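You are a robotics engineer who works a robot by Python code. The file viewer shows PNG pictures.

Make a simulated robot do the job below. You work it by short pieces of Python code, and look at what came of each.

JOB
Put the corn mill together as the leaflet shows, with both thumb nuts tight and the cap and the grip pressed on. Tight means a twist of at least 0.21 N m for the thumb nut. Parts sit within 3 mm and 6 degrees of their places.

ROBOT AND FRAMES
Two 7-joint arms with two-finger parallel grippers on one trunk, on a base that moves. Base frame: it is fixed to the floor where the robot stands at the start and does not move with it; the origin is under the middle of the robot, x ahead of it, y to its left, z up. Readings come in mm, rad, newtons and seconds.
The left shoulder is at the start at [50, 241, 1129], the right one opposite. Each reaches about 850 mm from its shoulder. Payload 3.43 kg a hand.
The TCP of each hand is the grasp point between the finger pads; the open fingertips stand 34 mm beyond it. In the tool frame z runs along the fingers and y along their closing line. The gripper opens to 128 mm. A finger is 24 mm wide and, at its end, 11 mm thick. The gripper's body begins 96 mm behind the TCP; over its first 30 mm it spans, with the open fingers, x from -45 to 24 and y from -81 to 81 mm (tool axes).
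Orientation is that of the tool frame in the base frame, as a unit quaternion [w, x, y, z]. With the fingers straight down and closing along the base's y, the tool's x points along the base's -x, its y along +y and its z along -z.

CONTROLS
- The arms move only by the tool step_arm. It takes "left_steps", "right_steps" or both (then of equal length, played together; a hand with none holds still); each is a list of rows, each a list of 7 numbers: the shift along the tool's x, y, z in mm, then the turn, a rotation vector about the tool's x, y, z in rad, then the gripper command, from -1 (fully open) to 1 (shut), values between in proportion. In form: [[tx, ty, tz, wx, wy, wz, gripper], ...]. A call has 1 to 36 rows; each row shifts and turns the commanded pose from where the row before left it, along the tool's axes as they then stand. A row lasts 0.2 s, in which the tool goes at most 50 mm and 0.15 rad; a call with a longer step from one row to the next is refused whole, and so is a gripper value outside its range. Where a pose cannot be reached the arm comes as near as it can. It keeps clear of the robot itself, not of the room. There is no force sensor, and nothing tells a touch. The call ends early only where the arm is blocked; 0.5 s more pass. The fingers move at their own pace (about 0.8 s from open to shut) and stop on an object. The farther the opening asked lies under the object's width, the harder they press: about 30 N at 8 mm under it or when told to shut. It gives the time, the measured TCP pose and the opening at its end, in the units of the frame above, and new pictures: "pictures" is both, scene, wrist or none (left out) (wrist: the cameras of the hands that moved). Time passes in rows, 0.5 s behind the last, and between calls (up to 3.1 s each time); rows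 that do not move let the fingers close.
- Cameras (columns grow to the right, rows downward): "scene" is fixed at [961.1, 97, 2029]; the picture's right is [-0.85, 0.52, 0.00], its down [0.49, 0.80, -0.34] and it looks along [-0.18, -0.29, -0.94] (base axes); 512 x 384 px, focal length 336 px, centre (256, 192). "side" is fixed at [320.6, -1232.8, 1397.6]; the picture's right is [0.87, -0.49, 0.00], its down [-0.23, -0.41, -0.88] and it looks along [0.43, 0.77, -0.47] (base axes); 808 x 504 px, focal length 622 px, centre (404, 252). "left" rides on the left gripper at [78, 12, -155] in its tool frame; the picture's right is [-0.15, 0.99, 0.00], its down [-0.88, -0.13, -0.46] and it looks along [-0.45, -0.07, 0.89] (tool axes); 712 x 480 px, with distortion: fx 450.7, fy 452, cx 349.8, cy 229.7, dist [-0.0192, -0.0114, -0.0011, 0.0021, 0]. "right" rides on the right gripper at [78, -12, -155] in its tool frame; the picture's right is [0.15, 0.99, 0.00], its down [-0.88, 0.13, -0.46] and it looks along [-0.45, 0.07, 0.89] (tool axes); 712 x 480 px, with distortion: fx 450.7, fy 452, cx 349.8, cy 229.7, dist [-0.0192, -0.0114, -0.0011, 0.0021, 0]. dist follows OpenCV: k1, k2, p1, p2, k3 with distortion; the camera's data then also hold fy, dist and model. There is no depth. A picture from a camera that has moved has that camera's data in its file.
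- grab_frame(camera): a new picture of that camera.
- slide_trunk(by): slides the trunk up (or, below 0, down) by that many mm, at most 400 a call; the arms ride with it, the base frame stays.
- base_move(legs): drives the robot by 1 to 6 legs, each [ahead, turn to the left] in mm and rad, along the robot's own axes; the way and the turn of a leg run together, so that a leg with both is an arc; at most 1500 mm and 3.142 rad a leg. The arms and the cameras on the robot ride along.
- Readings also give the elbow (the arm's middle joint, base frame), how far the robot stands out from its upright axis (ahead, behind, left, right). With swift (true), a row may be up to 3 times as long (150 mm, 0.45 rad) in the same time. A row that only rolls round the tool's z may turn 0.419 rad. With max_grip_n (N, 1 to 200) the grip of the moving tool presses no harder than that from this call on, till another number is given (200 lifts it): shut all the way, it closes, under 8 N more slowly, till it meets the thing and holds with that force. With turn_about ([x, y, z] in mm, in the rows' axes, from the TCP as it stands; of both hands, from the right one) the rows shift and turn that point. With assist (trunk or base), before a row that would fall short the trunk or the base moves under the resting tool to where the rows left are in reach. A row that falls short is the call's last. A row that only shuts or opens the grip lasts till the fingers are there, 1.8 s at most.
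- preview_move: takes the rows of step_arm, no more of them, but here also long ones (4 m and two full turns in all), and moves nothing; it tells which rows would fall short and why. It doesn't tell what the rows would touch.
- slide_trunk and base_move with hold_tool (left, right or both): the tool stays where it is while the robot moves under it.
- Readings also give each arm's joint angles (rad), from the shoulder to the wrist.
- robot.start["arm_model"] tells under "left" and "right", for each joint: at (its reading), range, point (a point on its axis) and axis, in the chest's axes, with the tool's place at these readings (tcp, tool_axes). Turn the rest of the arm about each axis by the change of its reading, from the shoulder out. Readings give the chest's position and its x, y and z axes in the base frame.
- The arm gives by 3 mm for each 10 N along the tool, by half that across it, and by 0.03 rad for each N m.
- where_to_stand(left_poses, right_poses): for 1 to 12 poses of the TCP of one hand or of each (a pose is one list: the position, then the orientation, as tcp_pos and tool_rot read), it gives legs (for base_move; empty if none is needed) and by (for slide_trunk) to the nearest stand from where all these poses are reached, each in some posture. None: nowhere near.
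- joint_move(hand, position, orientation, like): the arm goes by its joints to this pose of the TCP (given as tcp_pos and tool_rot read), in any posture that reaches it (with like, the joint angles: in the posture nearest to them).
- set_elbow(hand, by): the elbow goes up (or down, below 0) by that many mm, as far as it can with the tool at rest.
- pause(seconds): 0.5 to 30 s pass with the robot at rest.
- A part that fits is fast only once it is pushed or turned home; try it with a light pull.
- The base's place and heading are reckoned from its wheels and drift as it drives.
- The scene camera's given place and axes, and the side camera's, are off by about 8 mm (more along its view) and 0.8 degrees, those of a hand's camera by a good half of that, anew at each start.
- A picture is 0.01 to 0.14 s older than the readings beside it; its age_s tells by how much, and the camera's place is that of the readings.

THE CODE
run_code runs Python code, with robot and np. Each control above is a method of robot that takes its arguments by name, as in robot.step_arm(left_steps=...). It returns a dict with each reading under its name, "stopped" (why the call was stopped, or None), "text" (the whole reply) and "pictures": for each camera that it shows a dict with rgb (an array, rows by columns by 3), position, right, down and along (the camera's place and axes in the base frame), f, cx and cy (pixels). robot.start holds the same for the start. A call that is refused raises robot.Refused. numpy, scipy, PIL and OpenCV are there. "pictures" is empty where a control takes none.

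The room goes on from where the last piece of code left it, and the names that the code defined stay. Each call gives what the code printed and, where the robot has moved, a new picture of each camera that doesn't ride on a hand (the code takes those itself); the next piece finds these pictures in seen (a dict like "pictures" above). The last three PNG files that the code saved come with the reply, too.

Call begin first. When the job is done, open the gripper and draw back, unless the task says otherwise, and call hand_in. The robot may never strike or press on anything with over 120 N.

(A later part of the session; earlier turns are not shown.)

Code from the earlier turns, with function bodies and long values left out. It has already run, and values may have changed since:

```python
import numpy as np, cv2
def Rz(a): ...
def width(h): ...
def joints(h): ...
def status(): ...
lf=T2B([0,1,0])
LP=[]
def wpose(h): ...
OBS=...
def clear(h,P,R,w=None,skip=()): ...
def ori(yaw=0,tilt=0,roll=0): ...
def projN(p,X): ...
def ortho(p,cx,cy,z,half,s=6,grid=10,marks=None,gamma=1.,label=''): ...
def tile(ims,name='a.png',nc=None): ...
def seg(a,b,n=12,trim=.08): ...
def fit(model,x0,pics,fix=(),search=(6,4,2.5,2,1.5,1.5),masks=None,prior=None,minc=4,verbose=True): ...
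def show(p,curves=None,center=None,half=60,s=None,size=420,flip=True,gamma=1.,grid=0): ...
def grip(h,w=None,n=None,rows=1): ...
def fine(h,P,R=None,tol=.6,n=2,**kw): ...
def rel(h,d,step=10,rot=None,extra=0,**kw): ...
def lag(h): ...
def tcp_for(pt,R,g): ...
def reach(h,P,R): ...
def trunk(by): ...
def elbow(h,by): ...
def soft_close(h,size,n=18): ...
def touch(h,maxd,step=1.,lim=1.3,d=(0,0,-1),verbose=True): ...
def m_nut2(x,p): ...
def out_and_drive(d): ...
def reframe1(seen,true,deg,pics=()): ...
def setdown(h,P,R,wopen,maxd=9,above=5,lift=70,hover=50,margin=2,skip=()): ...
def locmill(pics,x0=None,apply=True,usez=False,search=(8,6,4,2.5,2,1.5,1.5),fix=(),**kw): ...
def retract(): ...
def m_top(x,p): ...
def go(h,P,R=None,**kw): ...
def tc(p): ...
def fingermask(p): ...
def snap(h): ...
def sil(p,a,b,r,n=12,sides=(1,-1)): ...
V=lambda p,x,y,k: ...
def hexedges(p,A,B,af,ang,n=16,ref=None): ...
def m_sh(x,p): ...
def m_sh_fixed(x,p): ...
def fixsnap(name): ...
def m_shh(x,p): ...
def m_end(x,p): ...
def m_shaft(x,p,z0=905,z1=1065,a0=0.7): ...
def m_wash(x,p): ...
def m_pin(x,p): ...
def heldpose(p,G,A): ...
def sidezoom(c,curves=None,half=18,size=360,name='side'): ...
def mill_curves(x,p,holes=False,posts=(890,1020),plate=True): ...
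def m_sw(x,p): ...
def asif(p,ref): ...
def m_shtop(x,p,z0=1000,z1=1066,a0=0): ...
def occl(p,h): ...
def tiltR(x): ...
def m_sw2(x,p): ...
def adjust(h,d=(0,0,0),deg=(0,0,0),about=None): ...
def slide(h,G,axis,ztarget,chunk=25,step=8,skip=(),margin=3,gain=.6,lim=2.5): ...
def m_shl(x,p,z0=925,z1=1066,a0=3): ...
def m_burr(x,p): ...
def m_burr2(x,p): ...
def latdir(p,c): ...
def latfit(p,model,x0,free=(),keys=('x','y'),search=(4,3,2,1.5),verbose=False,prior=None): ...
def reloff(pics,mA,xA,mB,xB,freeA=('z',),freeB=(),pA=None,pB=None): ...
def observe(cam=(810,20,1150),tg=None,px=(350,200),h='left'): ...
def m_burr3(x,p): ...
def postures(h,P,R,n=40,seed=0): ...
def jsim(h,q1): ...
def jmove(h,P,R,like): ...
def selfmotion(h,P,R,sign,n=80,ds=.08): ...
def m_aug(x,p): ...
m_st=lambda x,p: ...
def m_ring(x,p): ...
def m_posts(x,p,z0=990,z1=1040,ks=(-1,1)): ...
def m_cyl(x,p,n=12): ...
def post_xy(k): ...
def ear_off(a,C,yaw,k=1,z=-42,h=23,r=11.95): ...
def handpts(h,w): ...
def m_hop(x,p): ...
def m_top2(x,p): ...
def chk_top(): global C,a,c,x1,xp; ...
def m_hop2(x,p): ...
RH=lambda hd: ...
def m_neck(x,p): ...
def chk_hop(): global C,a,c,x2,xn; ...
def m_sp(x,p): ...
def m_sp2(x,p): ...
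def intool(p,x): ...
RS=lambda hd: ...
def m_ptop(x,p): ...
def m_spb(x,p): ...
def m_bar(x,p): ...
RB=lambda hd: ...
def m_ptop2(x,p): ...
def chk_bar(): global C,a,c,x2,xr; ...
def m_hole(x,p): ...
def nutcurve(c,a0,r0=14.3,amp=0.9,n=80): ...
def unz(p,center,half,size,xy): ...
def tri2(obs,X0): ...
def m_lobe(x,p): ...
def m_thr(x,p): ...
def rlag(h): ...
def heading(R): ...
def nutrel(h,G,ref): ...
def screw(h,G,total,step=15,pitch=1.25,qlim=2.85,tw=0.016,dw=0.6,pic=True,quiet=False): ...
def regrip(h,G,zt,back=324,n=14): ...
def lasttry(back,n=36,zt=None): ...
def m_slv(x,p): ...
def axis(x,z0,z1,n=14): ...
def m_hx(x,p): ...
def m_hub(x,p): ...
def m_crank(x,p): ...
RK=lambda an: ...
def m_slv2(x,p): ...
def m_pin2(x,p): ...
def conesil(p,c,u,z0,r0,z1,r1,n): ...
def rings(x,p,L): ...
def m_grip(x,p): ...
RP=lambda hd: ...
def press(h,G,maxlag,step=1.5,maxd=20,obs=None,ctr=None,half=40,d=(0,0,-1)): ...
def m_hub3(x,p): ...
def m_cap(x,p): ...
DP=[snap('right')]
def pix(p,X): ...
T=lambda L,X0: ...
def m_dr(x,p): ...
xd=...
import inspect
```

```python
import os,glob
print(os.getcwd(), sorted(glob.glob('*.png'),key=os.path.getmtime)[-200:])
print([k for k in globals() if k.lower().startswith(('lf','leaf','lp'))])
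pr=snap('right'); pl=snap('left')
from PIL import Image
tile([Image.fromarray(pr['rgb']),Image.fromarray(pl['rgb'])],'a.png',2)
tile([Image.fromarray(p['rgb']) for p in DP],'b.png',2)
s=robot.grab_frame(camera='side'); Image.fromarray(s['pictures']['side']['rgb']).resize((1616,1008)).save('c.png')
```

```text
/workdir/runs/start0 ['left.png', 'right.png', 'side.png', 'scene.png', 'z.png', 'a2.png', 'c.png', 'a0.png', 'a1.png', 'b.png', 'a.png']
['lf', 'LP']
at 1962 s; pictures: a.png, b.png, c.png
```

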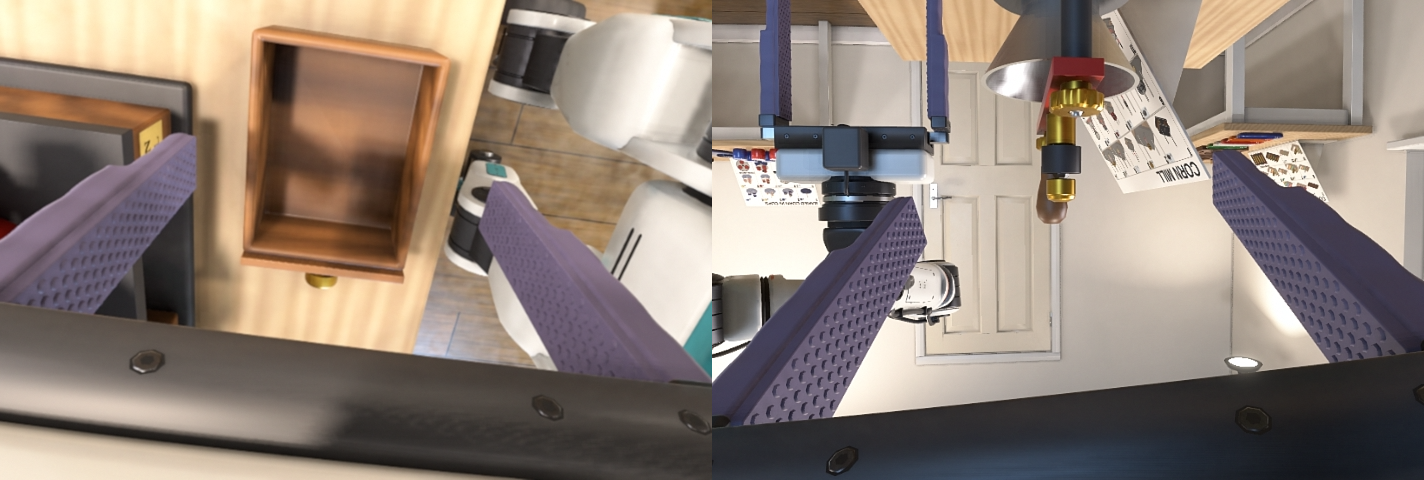

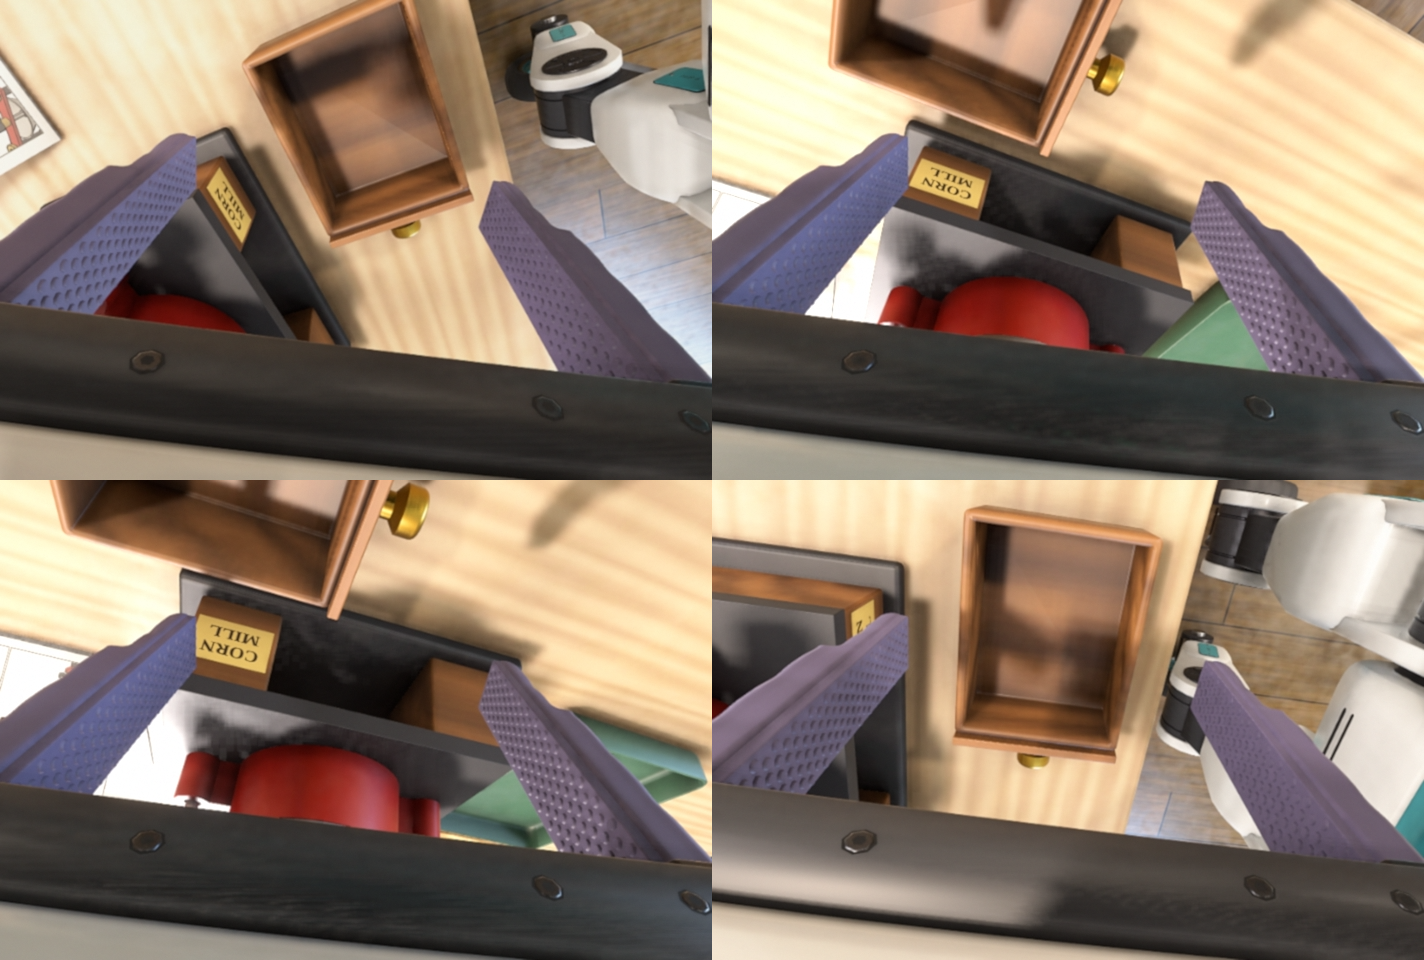

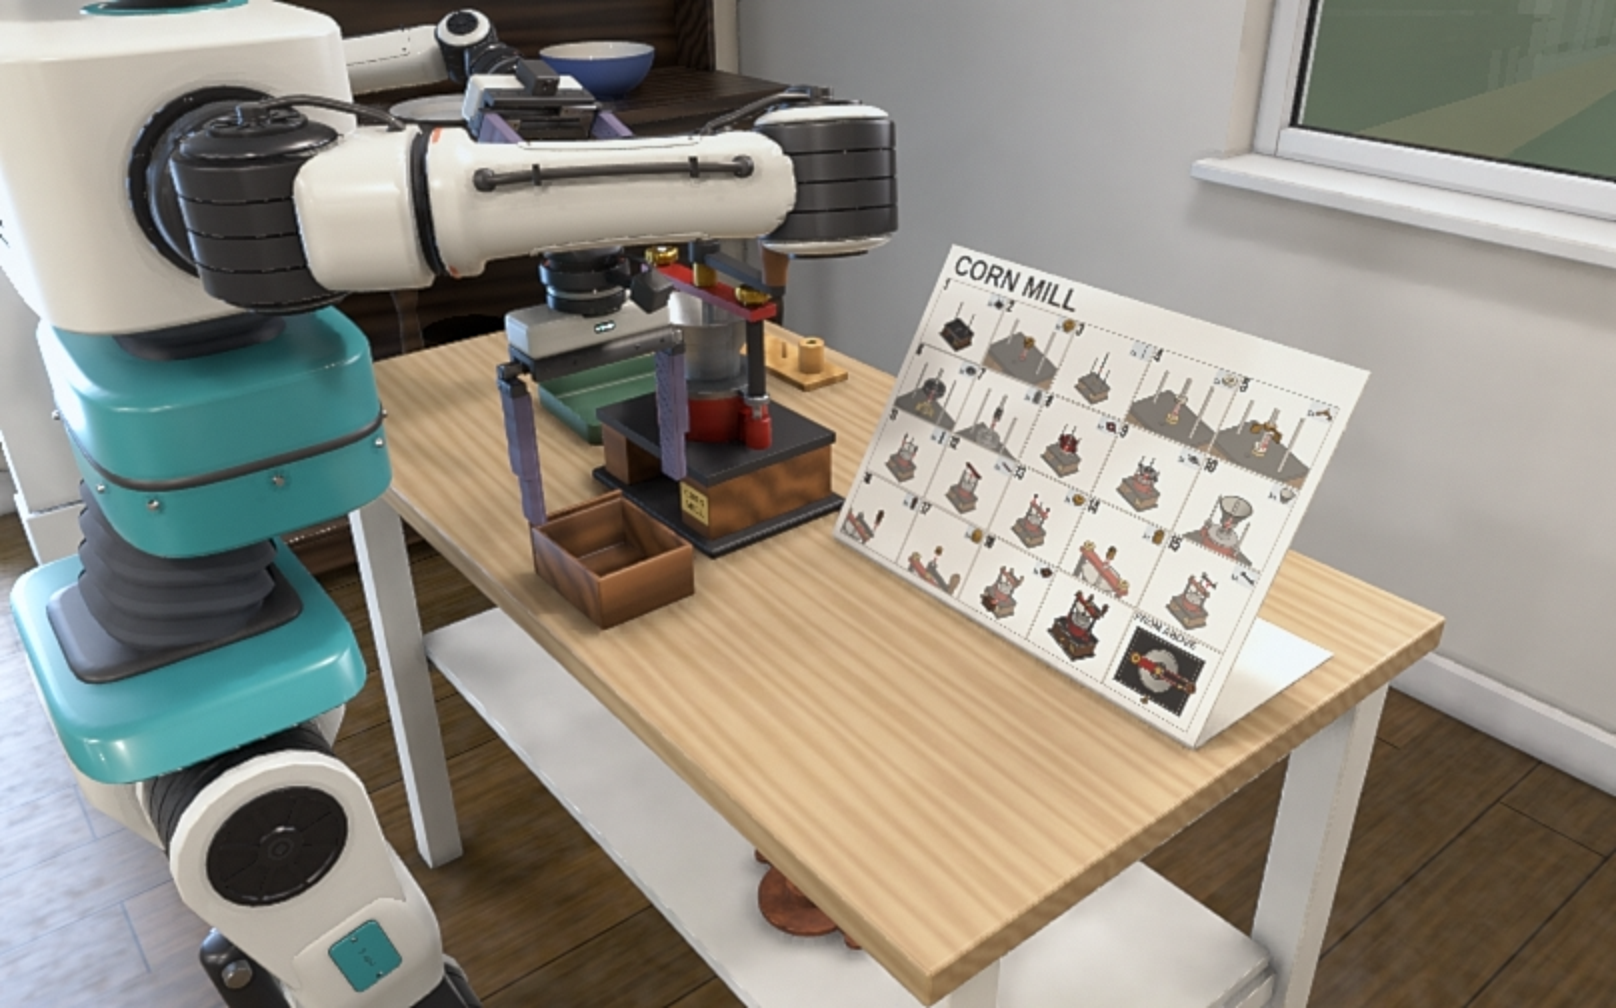

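```python
print(type(LP), type(lf))
try:
    print(len(LP), list(LP.keys()) if isinstance(LP,dict) else [type(x) for x in LP])
except Exception as e: print(e)
def isPic(x): return isinstance(x,dict) and 'rgb' in x
names=[]
for k,v in list(globals().items()):
    if isPic(v): names.append((k,np.round(v.get('P',[0,0,0]))))
    elif isinstance(v,(list,tuple)) and len(v) and isPic(v[0]): names.append((k+'[%d]'%len(v),np.round(v[0].get('P',[0,0,0]))))
    elif isinstance(v,dict) and len(v) and isPic(list(v.values())[0]): names.append((k+'{%d}'%len(v),np.round(list(v.values())[0].get('P',[0,0,0]))))
for n in names: print(n)
```

```text
<class 'list'> <class 'numpy.ndarray'>
6 [<class 'dict'>, <class 'dict'>, <class 'dict'>, <class 'dict'>, <class 'dict'>, <class 'dict'>]
('seen{2}', array([0, 0, 0]))
('c', array([ 720., -126., 1109.]))
('p', array([ 737., -296., 1139.]))
('SC', array([0, 0, 0]))
('SI', array([0, 0, 0]))
('a', array([ 691., -299., 1184.]))
('b', array([ 733., -784.,  837.]))
('L0', array([0, 0, 0]))
('PICS[679]', array([ 712., -665., 1047.]))
('LP[6]', array([ 797., -557., 1074.]))
('ps[2]', array([ 740., -375., 1067.]))
('SV[5]', array([ 586., -821., 1023.]))
('LV[3]', array([784., 190., 968.]))
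('cs[5]', array([ 719., -126., 1109.]))
('mp[4]', array([ 603., -422., 1097.]))
('rp[6]', array([ 586., -821., 1023.]))
('P_[679]', array([ 712., -665., 1047.]))
('SCW', array([0, 0, 0]))
('SIW', array([0, 0, 0]))
('FV[2]', array([ 981., -254.,  925.]))
('p0', array([1046., -837.,  839.]))
('p1', array([1047., -837.,  899.]))
('p2', array([1047., -837.,  899.]))
('q2', array([1025., -873.,  890.]))
('s1', array([1007., -873.,  840.]))
('s2', array([1007., -873.,  840.]))
('s3', array([1007., -873.,  840.]))
('a0', array([ 731., -296., 1132.]))
('NV[2]', array([ 646., -439., 1099.]))
('RV[2]', array([ 596., -722.,  992.]))
('pa', array([ 613., -696.,  865.]))
('hp[2]', array([ 547.,  163., 1014.]))
('h1', array([ 648.,  130., 1001.]))
('h2', array([592., 145., 940.]))
('SP[2]', array([734.,  16., 890.]))
('c1', array([ 683., -558., 1096.]))
('BP[2]', array([ 610., -789.,  980.]))
('bbar', array([ 618., -862.,  834.]))
('c2', array([ 706., -102., 1097.]))
('NP[2]', array([ 561., -190.,  932.]))
('c0', array([ 719., -125., 1109.]))
('a2', array([ 721., -783.,  896.]))
('HP[3]', array([ 680., -296., 1132.]))
('KP[3]', array([821., -71., 930.]))
('GP[2]', array([ 865., -136.,  915.]))
('sel[5]', array([ 683., -558., 1095.]))
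('CP[2]', array([ 681., -801.,  902.]))
('DP[4]', array([ 570., -398.,  959.]))
('pr', array([ 561., -396.,  929.]))
('pl', array([ 720., -126., 1109.]))
at 1962 s; pictures: none, as the robot has not moved
```

```python
tile([Image.fromarray(p['rgb'][::-1,::-1]) for p in LP],'a.png',2)
print(lf.shape)
```

```text
(3,)
at 1962 s; pictures: a.png
```

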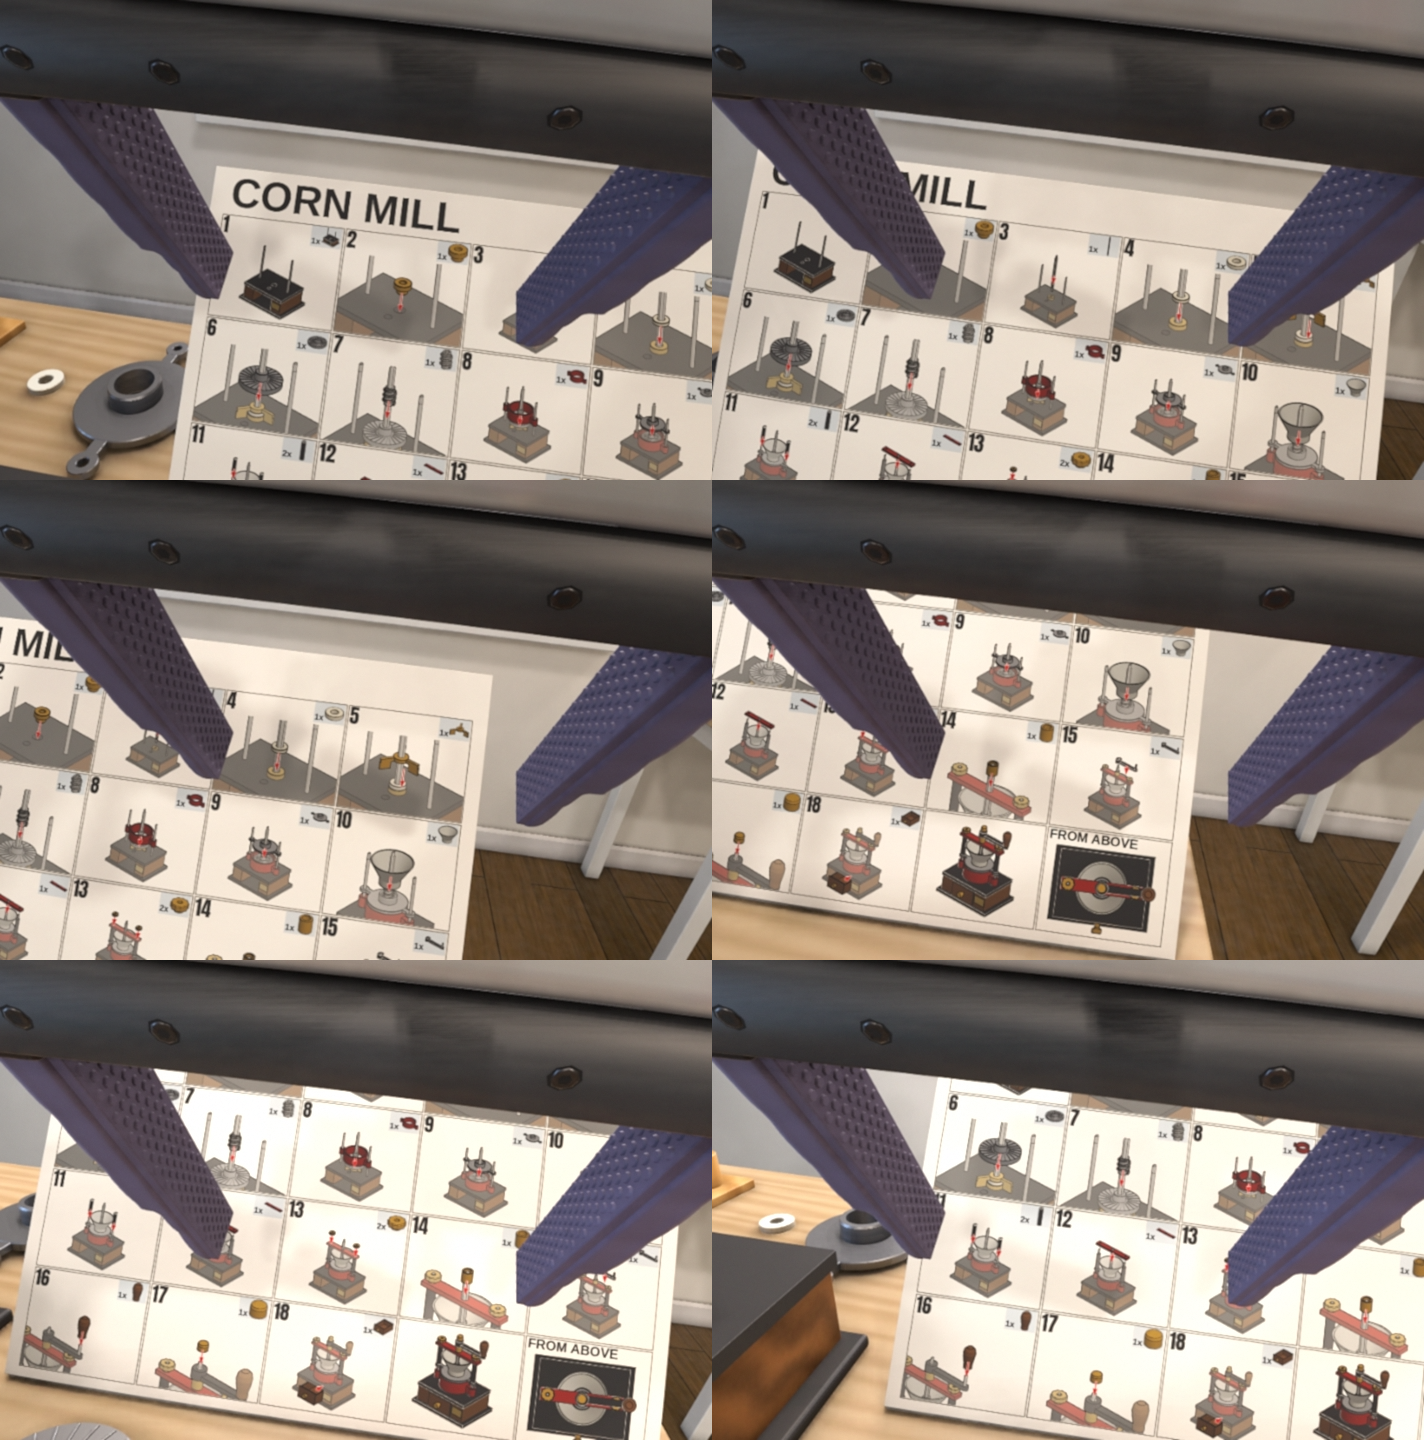

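```python
im=Image.fromarray(LP[3]['rgb'][::-1,::-1]).crop((85,315,470,470)); im.resize((385*5,155*5),Image.LANCZOS).save('a.png')
im=Image.fromarray(LP[4]['rgb'][::-1,::-1]).crop((265,340,660,480)); im.resize((395*5,140*5),Image.LANCZOS).save('b.png')
```

```text
at 1962 s; pictures: a.png, b.png
```

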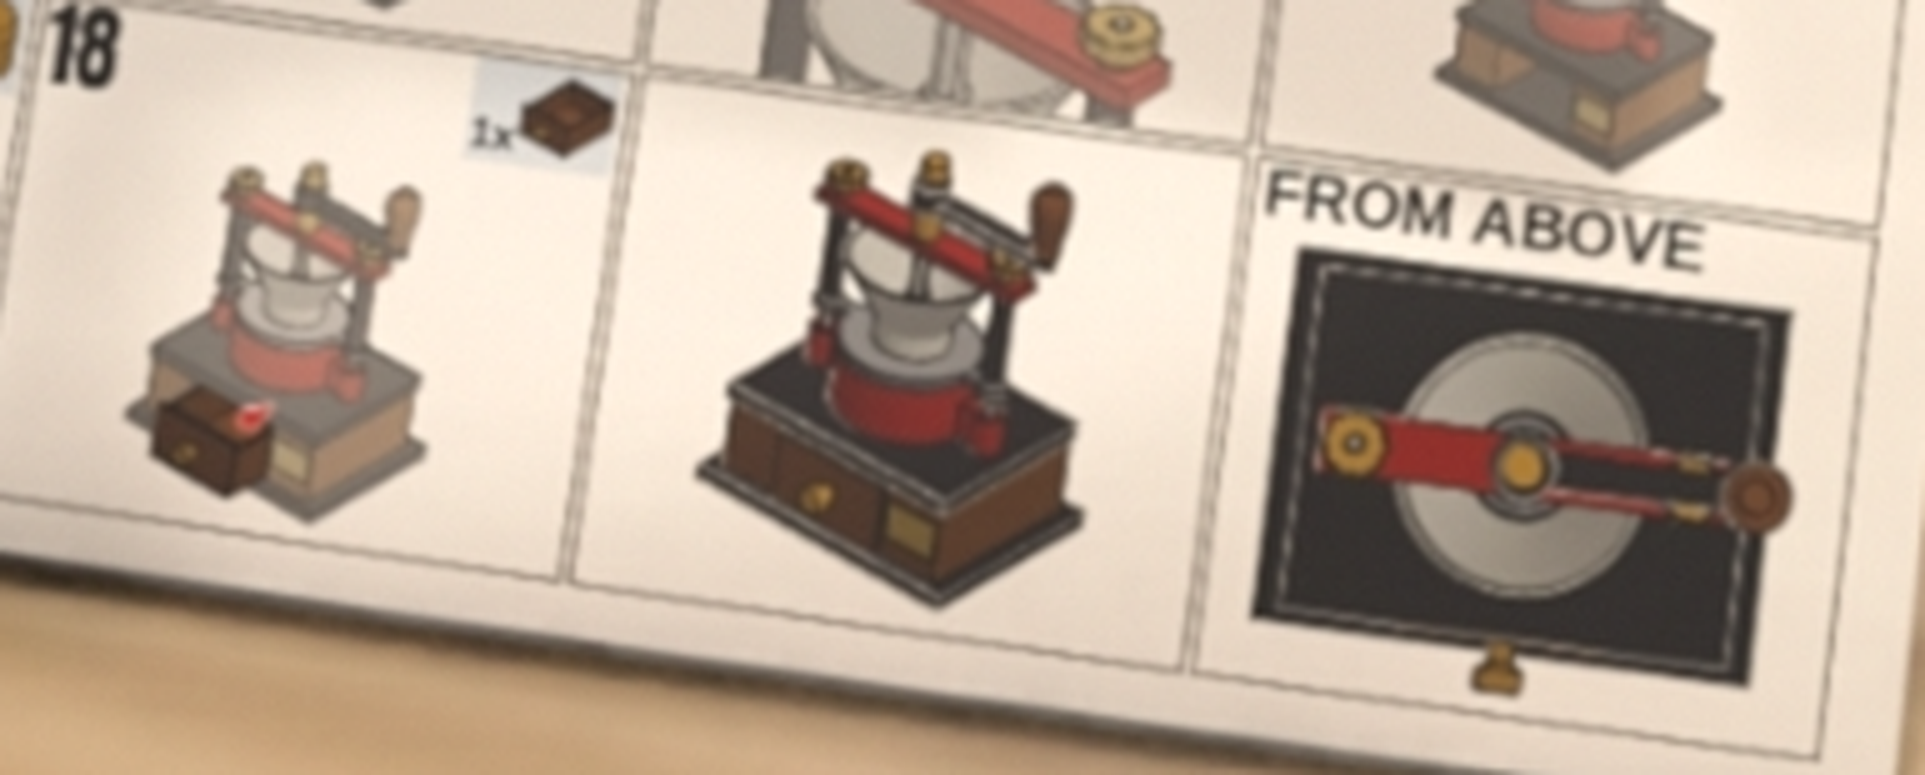

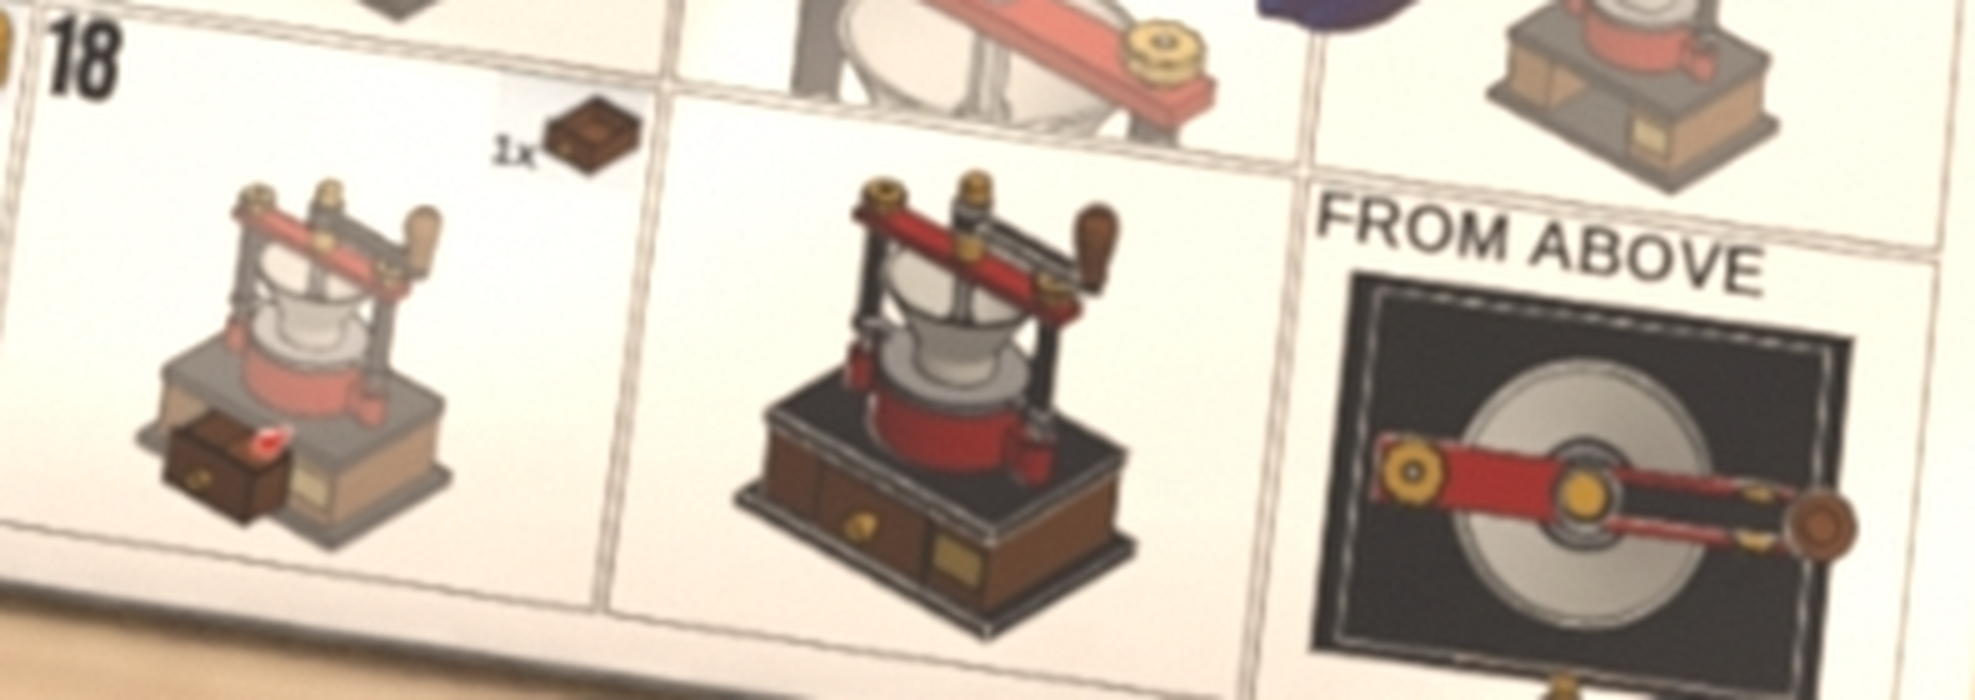

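```python
print(reach('right',(590,-600,960),ori(80,25)))
go('right',(570,-480,980),ori(90,5))
go('right',(590,-620,960),ori(80,25))
status()
print(wpose('left')[0], heading(wpose('left')[1]))
for P,R in [((650,-100,1120),ori(-90,40)),((570,-200,1050),ori(-90,20)),((562,-340,950),ori(-89,12))]:
    print(clear('left',np.array(P,float),R), reach('left',P,R))
```

```text
(94.1, 'finger', 'nutL'), (101.4, 'finger', 'postL'), (102.2, 'finger', 'bar'), (115.0, 'finger', 'spL'), (143.9, 'finger', 'hop2'), (153.7, 'finger', 'hub'), (155.1, 'finger', 'capon'), (159.5, 'finger', 'shaft'), (162.8, 'finger', 'sleeve'), (170.2, 'finger', 'arm'), (176.3, 'finger', 'ears'), (178.6, 'finger', 'hop1'), (197.2, 'finger', 'auger'), (197.4, 'finger', 'washer'), (202.7, 'finger', 'neck'), (216.1, 'finger', 'mill'), (222.1, 'body', 'nutL'), (227.0, 'body', 'postL'), (232.1, 'body', 'bar'), (235.9, 'finger', 'nutR'), (244.5, 'body', 'spL'), (246.2, 'finger', 'postR'), (248.1, 'body', 'capon'), (248.9, 'finger', 'spR'), (255.2, 'body', 'shaft'), (257.8, 'body', 'hub'), (258.3, 'finger', 'tray3'), (258.8, 'finger', 'pin'), (258.9, 'finger', 'tray1'), (272.1, 'body', 'hop2'), (273.6, 'body', 'sleeve'), (276.1, 'body', 'arm'), (276.8, 'cam', 'nutL'), (282.3, 'cam', 'bar'), (284.2, 'cam', 'postL'), (284.9, 'finger', 'table'), (296.2, 'finger', 'tray2'), (296.6, 'cam', 'spL'), (304.9, 'body', 'ears'), (307.8, 'body', 'hop1'), (309.4, 'finger', 'drawer'), (321.6, 'finger', 'tray0'), (323.2, 'cam', 'capon'), (323.7, 'body', 'auger'), (325.6, 'cam', 'hop2'), (327.2, 'body', 'washer'), (328.5, 'cam', 'hub'), (329.5, 'cam', 'shaft'), (331.8, 'body', 'neck'), (333.0, 'body', 'pin'), (333.2, 'cam', 'tray2'), (333.3, 'cam', 'tray1'), (338.4, 'body', 'nutR'), (338.7, 'body', 'mill'), (341.1, 'cam', 'sleeve'),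 (345.5, 'cam', 'arm'), (346.5, 'body', 'postR'), (350.1, 'body', 'tray1'), (351.0, 'cam', 'ears'), (354.0, 'body', 'tray2'), (356.8, 'finger', 'socket'), (356.9, 'body', 'spR'), (358.5, 'cam', 'table'), (359.5, 'cam', 'hop1'), (363.5, 'body', 'tray3'), (369.4, 'finger', 'rack'), (369.6, 'finger', 'leaf'), (370.7, 'finger', 'peg1'), (374.7, 'cam', 'washer'), (376.8, 'body', 'table'), (377.0, 'cam', 'mill'), (379.1, 'cam', 'auger'), (381.4, 'cam', 'tray3'), (383.4, 'cam', 'neck'), (384.7, 'finger', 'peg2'), (398.9, 'body', 'tray0'), (410.0, 'cam', 'tray0'), (410.6, 'cam', 'nutR'), (415.4, 'cam', 'pin'), (419.7, 'cam', 'postR'), (426.4, 'cam', 'spR'), (428.9, 'body', 'peg2'), (429.4, 'body', 'peg1'), (429.8, 'body', 'socket'), (438.2, 'finger', 'leafback'), (439.4, 'body', 'drawer'), (439.4, 'body', 'rack'), (449.2, 'cam', 'peg2'), (449.7, 'body', 'leaf'), (451.9, 'cam', 'rack'), (455.1, 'finger', 'leafrib1'), (461.3, 'cam', 'peg1'), (471.0, 'cam', 'socket'), (484.6, 'cam', 'drawer'), (538.0, 'cam', 'leaf'), (564.5, 'body', 'leafback'), (564.9, 'body', 'leafrib1'), (619.9, 'cam', 'leafback'), (636.8, 'cam', 'leafrib1'), (688.6, 'finger', 'leafrib2'), (784.8, 'body', 'leafrib2'), (863.6, 'cam', 'leafrib2')] every row is in reach
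[(62.1, 'finger', 'hop2'), (73.4, 'finger', 'nutL'), (77.8, 'finger', 'bar'), (82.6, 'finger', 'spL'), (83.4, 'finger', 'postL'), (91.6, 'finger', 'hop1'), (106.2, 'finger', 'washer'), (106.6, 'finger', 'hub'), (106.8, 'finger', 'sleeve'), (111.5, 'finger', 'capon'), (111.5, 'finger', 'shaft'), (111.8, 'finger', 'ears'), (114.2, 'finger', 'auger'), (114.8, 'finger', 'neck'), (115.3, 'finger', 'arm'), (127.8, 'body', 'capon'), (130.2, 'body', 'nutL'), (131.0, 'finger', 'mill'), (135.1, 'body', 'shaft'), (135.3, 'body', 'postL'), (137.7, 'body', 'hub'), (139.4, 'body', 'bar'), (152.2, 'body', 'arm'), (153.0, 'body', 'spL'), (154.1, 'body', 'sleeve'), (162.7, 'finger', 'nutR'), (163.1, 'body', 'hop2'), (169.0, 'finger', 'spR'), (174.0, 'finger', 'postR'), (192.4, 'finger', 'pin'), (193.1, 'finger', 'drawer'), (195.3, 'cam', 'nutL'), (199.1, 'body', 'hop1'), (201.6, 'cam', 'bar'), (202.0, 'cam', 'postL'), (202.8, 'body', 'pin'), (204.5, 'finger', 'tray3'), (205.7, 'finger', 'tray1'), (206.2, 'body', 'nutR'), (210.6, 'body', 'auger'), (212.6, 'finger', 'table'), (214.1, 'body', 'postR'), (216.2, 'cam', 'spL'), (218.4, 'body', 'ears'), (219.7, 'cam', 'capon'), (222.4, 'body', 'neck'), (225.2, 'body', 'spR'), (225.7, 'cam', 'hub'), (226.3, 'cam', 'shaft'), (227.0, 'body', 'washer'), (229.3, 'cam', 'hop2'), (238.9, 'cam', 'sleeve'), (239.9, 'cam', 'arm'), (252.3, 'body', 'mill'), (264.6, 'cam', 'hop1'), (276.0, 'cam', 'ears'), (282.0, 'cam', 'auger'), (285.1, 'cam', 'washer'), (288.7, 'cam', 'neck'), (295.9, 'cam', 'mill'), (297.8, 'cam', 'nutR'), (300.2, 'cam', 'pin'), (302.5, 'finger', 'tray2'), (306.5, 'body', 'tray3'), (306.7, 'cam', 'postR'), (307.1, 'body', 'tray1'), (314.3, 'cam', 'spR'), (314.5, 'finger', 'leaf'), (320.8, 'body', 'drawer'), (328.9, 'cam', 'tray1'), (330.7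, 'body', 'table'), (333.1, 'cam', 'tray3'), (335.2, 'finger', 'tray0'), (339.4, 'finger', 'leafback'), (339.9, 'cam', 'tray2'), (344.3, 'cam', 'table'), (354.9, 'body', 'tray2'), (369.7, 'body', 'leaf'), (371.8, 'cam', 'drawer'), (373.2, 'finger', 'leafrib1'), (388.9, 'finger', 'rack'), (393.8, 'finger', 'socket'), (404.3, 'body', 'tray0'), (421.4, 'finger', 'peg1'), (443.2, 'body', 'leafrib1'), (443.4, 'body', 'leafback'), (445.0, 'body', 'socket'), (445.5, 'finger', 'peg2'), (446.3, 'cam', 'tray0'), (454.7, 'body', 'rack'), (461.4, 'cam', 'leaf'), (462.4, 'body', 'peg1'), (477.6, 'body', 'peg2'), (490.2, 'cam', 'socket'), (496.0, 'cam', 'rack'), (496.6, 'cam', 'peg1'), (500.2, 'cam', 'peg2'), (518.5, 'cam', 'leafback'), (532.5, 'cam', 'leafrib1'), (599.5, 'finger', 'leafrib2'), (650.7, 'body', 'leafrib2'), (744.4, 'cam', 'leafrib2')] every row is in reach
[(34.9, 'finger', 'mill'), (36.8, 'finger', 'hop2'), (47.8, 'finger', 'washer'), (50.7, 'body', 'hop2'), (56.5, 'finger', 'hop1'), (61.9, 'finger', 'drawer'), (73.4, 'finger', 'neck'), (78.4, 'finger', 'bar'), (79.5, 'finger', 'hub'), (81.7, 'body', 'hub'), (82.5, 'finger', 'auger'), (82.6, 'finger', 'sleeve'), (82.9, 'body', 'nutR'), (83.1, 'body', 'bar'), (84.6, 'finger', 'ears'), (84.8, 'body', 'capon'), (85.3, 'body', 'sleeve'), (85.7, 'body', 'hop1'), (86.0, 'finger', 'arm'), (86.2, 'finger', 'nutR'), (86.9, 'finger', 'capon'), (87.4, 'finger', 'shaft'), (88.3, 'finger', 'spR'), (88.4, 'body', 'arm'), (90.0, 'body', 'shaft'), (90.3, 'body', 'pin'), (93.4, 'finger', 'postR'), (93.8, 'body', 'postR'), (95.1, 'body', 'spR'), (104.2, 'body', 'auger'), (104.7, 'finger', 'pin'), (106.2, 'body', 'nutL'), (109.8, 'body', 'neck'), (110.3, 'body', 'washer'), (112.0, 'cam', 'hop2'), (112.1, 'finger', 'nutL'), (112.9, 'finger',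 'table'), (115.5, 'body', 'spL'), (117.0, 'body', 'postL'), (120.3, 'finger', 'spL'), (123.4, 'finger', 'postL'), (127.3, 'cam', 'hub'), (128.4, 'cam', 'nutL'), (130.0, 'cam', 'capon'), (132.8, 'body', 'ears'), (133.5, 'cam', 'bar'), (134.0, 'cam', 'sleeve'), (135.2, 'cam', 'shaft'), (136.3, 'cam', 'arm'), (139.0, 'cam', 'postL'), (140.8, 'cam', 'spL'), (146.6, 'cam', 'hop1'), (156.2, 'body', 'mill'), (159.5, 'cam', 'nutR'), (165.4, 'cam', 'auger'), (166.4, 'cam', 'washer'), (169.9, 'cam', 'postR'), (170.7, 'cam', 'neck'), (172.8, 'cam', 'spR'), (173.5, 'cam', 'pin'), (182.9, 'cam', 'ears'), (186.8, 'body', 'drawer'), (190.8, 'cam', 'mill'), (196.9, 'finger', 'leaf'), (200.7, 'finger', 'leafback'), (229.8, 'cam', 'drawer'), (231.8, 'finger', 'tray3'), (233.0, 'finger', 'tray1'), (237.6, 'body', 'table'), (252.6, 'finger', 'leafrib1'), (252.7, 'body', 'leaf'), (263.8, 'cam', 'table'), (266.1, 'cam', 'tray3'), (268.1, 'cam', 'tray1'), (274.9, 'body', 'tray3'), (275.9, 'body', 'tray1'), (288.9, 'body', 'leafrib1'), (295.4, 'body', 'leafback'), (335.5, 'cam', 'leaf'), (351.3, 'cam', 'tray2'), (354.0, 'finger', 'tray0'), (369.3, 'cam', 'leafback'), (380.5, 'cam', 'leafrib1'), (381.7, 'finger', 'tray2'), (382.3, 'body', 'tray0'), (394.0, 'body', 'tray2'), (399.0, 'finger', 'rack'), (405.5, 'cam', 'tray0'), (419.7, 'finger', 'socket'), (429.4, 'body', 'rack'), (437.7, 'body', 'socket'), (458.8, 'cam', 'rack'), (461.3, 'cam', 'socket'), (462.5, 'finger', 'peg1'), (464.0, 'finger', 'leafrib2'), (475.3, 'body', 'peg1'), (482.0, 'body', 'leafrib2'), (487.2, 'cam', 'peg1'), (499.5, 'finger', 'peg2'), (508.1, 'body', 'peg2'), (509.1, 'cam', 'peg2'), (579.0, 'cam', 'leafrib2')] every row is in reach
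at 1964 s; pictures: scene, side
```

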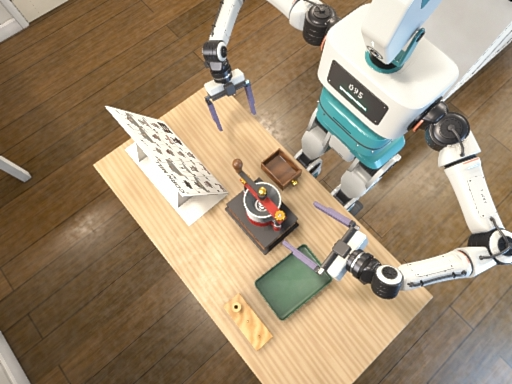

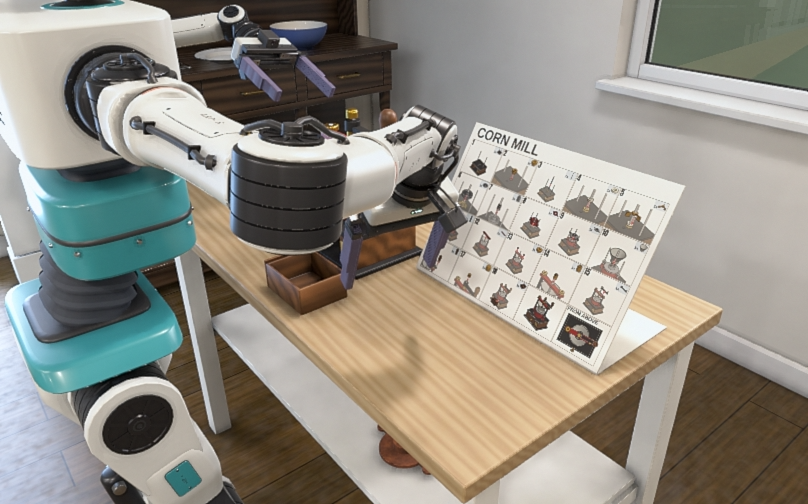

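```python
go('left',(650,-100,1120),ori(-90,40))
go('left',(570,-200,1050),ori(-90,20))
go('left',(562,-345,950),ori(-89,12))
print(joints('left'), elbow('left') if elbow.__code__.co_argcount==1 else None)
for P,R in [((562,-349,840),ori(-89,12)),((535,-296,880),ori(0,12)),((535,-296,850),ori(0,12)),((630,-296,850),ori(0,12))]:
    print(clear('left',np.array(P,float),R)[:3], reach('left',P,R))
pl=snap('left'); pr=snap('right')
tile([Image.fromarray(pl['rgb']),Image.fromarray(pr['rgb'])],'a.png',2)
status()
```

```text
[ 1.38  0.3  -1.54  2.05  1.36 -1.43  0.18] None
[(2.9, 'finger', 'table'), (8.2, 'finger', 'mill'), (8.6, 'finger', 'drawer')] every row is in reach
[(-8.8, 'finger', 'drawer'), (42.9, 'finger', 'table'), (100.5, 'finger', 'mill')] every row is in reach
[(-26.8, 'finger', 'drawer'), (12.9, 'finger', 'table'), (87.3, 'body', 'drawer')] every row is in reach
[(4.1, 'finger', 'drawer'), (5.5, 'finger', 'mill'), (12.9, 'finger', 'table')] every row is in reach
left [669.6, -162.9, 949.5] [0.073, 0.705, 0.701, -0.075] w 127.9 q [1.381, 0.3, -1.536, 2.046, 1.363, -1.426, 0.182] el [704.7, 183.9, 1164.0]
right [692.9, -438.7, 958.9] [0.165, -0.617, 0.757, 0.135] w 128.2 q [1.571, 1.578, -1.731, 2.152, 1.819, -1.152, -0.901] el [409.3, -675.4, 1215.3]
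base [350.5, -124.3, -0.017] chest [353.9, -122.1, 1219.8] trunk [-394.0, 7.0] out [426.0, 280.0, 367.0, 612.0] t 1969.5
at 1969 s; pictures: scene, side, a.png
```

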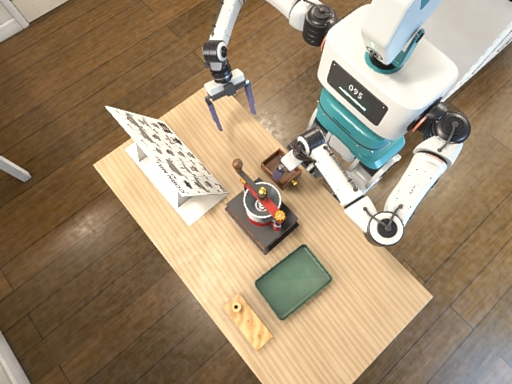

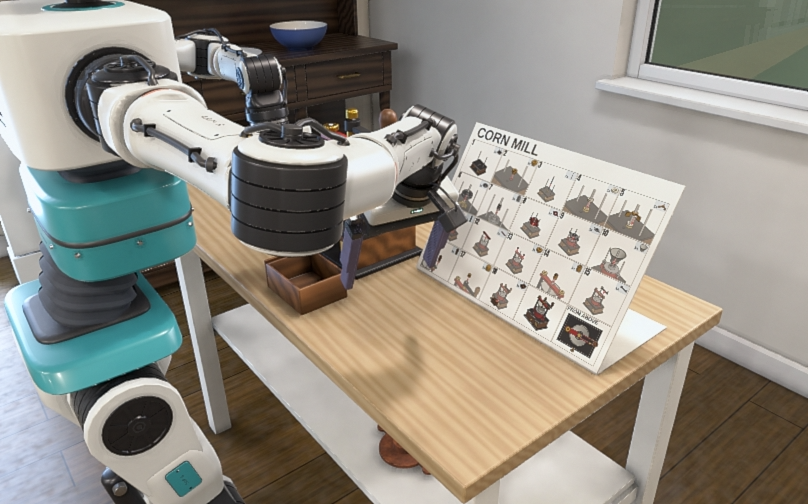

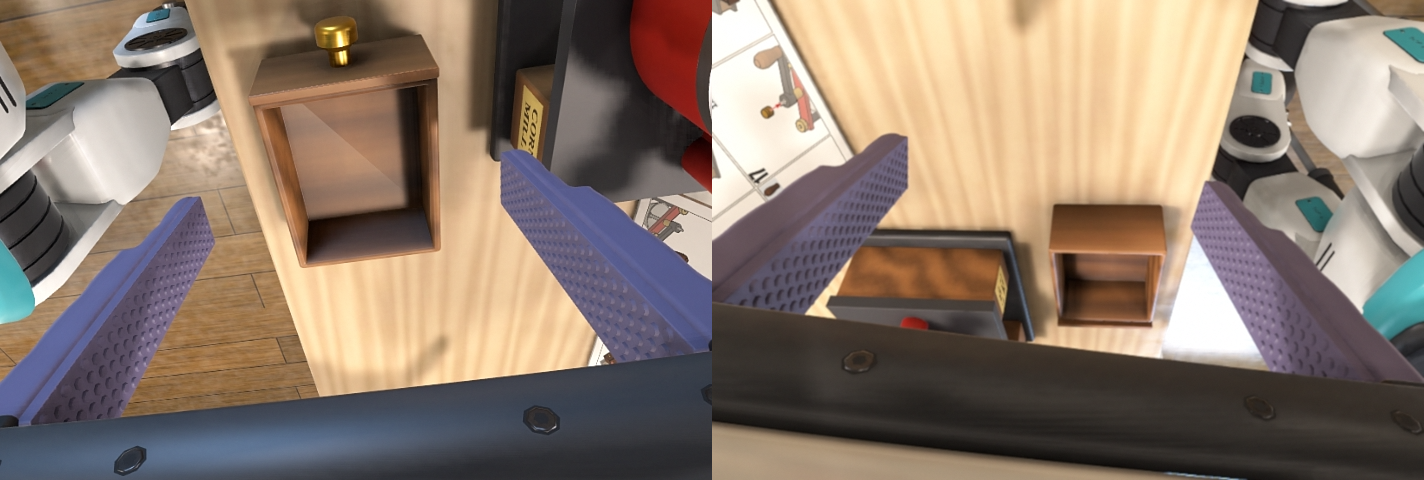

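```python
x1=fit(m_dr,dict(xd),[pl],fix=('z','rx','ry','w','L','H','wp','Hp'))
x1=x1[0] if isinstance(x1,tuple) else x1
print({k:round(float(v),1) for k,v in x1.items()})
OBS.pop('drawer',None)
Rg=ori(x1['a'],12)
ad=np.array([np.cos(np.radians(x1['a'])),np.sin(np.radians(x1['a'])),0])
Pg=np.array([x1['x'],x1['y'],846.])+18*ad
go('left',Pg+[0,0,45],Rg)
pl2=snap('left')
x2=fit(m_dr,dict(x1),[pl2],fix=('z','rx','ry','w','L','H','wp','Hp')); x2=x2[0] if isinstance(x2,tuple) else x2
print({k:round(float(v),1) for k,v in x2.items()})
tile([show(pl,m_dr(x1,pl),center=(563,-380,830),half=200,size=800),show(pl2,m_dr(x2,pl2),center=(563,-380,830),half=230,size=800)],'a.png',2)
```

```text
x=563.02 y=-329.14 z=801.30 a=-89.44 w=48.41 L=120.77 H=48.56 wp=48.28 Hp=53.61 rx=0.00 ry=0.00 | inl 63/76 rms 0.48
{'x': 563.0, 'y': -329.1, 'z': 801.3, 'a': -89.4, 'w': 48.4, 'L': 120.8, 'H': 48.6, 'wp': 48.3, 'Hp': 53.6, 'rx': 0.0, 'ry': 0.0}
x=562.72 y=-331.16 z=801.30 a=-89.46 w=48.41 L=120.77 H=48.56 wp=48.28 Hp=53.61 rx=0.00 ry=0.00 | inl 71/76 rms 0.46
{'x': 562.7, 'y': -331.2, 'z': 801.3, 'a': -89.5, 'w': 48.4, 'L': 120.8, 'H': 48.6, 'wp': 48.3, 'Hp': 53.6, 'rx': 0.0, 'ry': 0.0}
at 1970 s; pictures: scene, side, a.png
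```

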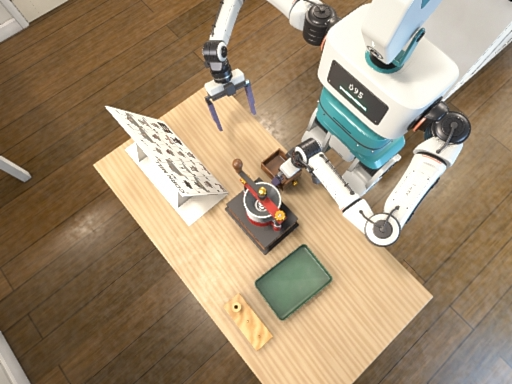

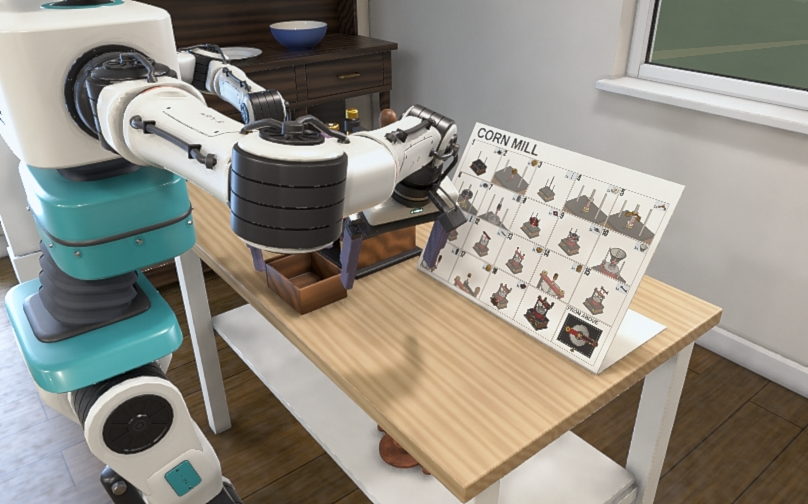

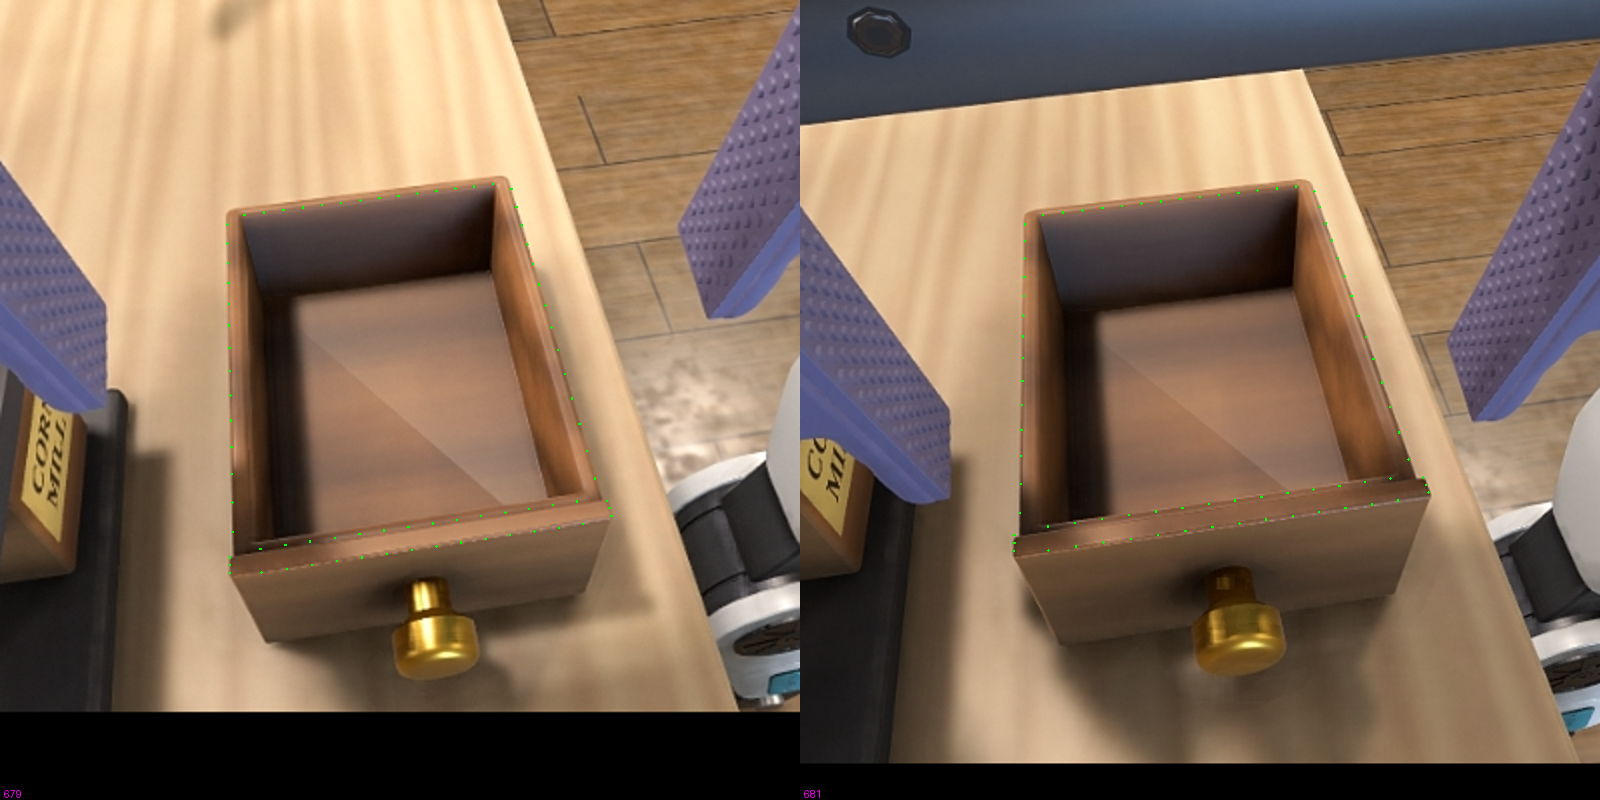

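```python
Rg=ori(-89.4,12); ad=np.array([np.cos(np.radians(-89.4)),np.sin(np.radians(-89.4)),0])
Pg=np.array([562.8,-330.5,846.])+18*ad
grip('left',116,6); print(width('left'))
fine('left',Pg,Rg,n=1,margin=3)
print(np.round(wpose('left')[0],1),lag('left'))
pa=snap('left')
soft_close('left',96,25)
print(width('left'),np.round(wpose('left')[0],1),lag('left'))
pb=snap('left'); pr=snap('right')
tile([Image.fromarray(p['rgb'][::-1,::-1]) for p in(pa,pb,pr)],'a.png',2)
```

```text
115.8
[ 562.6 -348.8  845.5] [-0.43 -0.3  -0.49]
96.8 [ 563.1 -348.8  845.8] [ 0.11 -0.29 -0.21]
at 1977 s; pictures: scene, side, a.png
```

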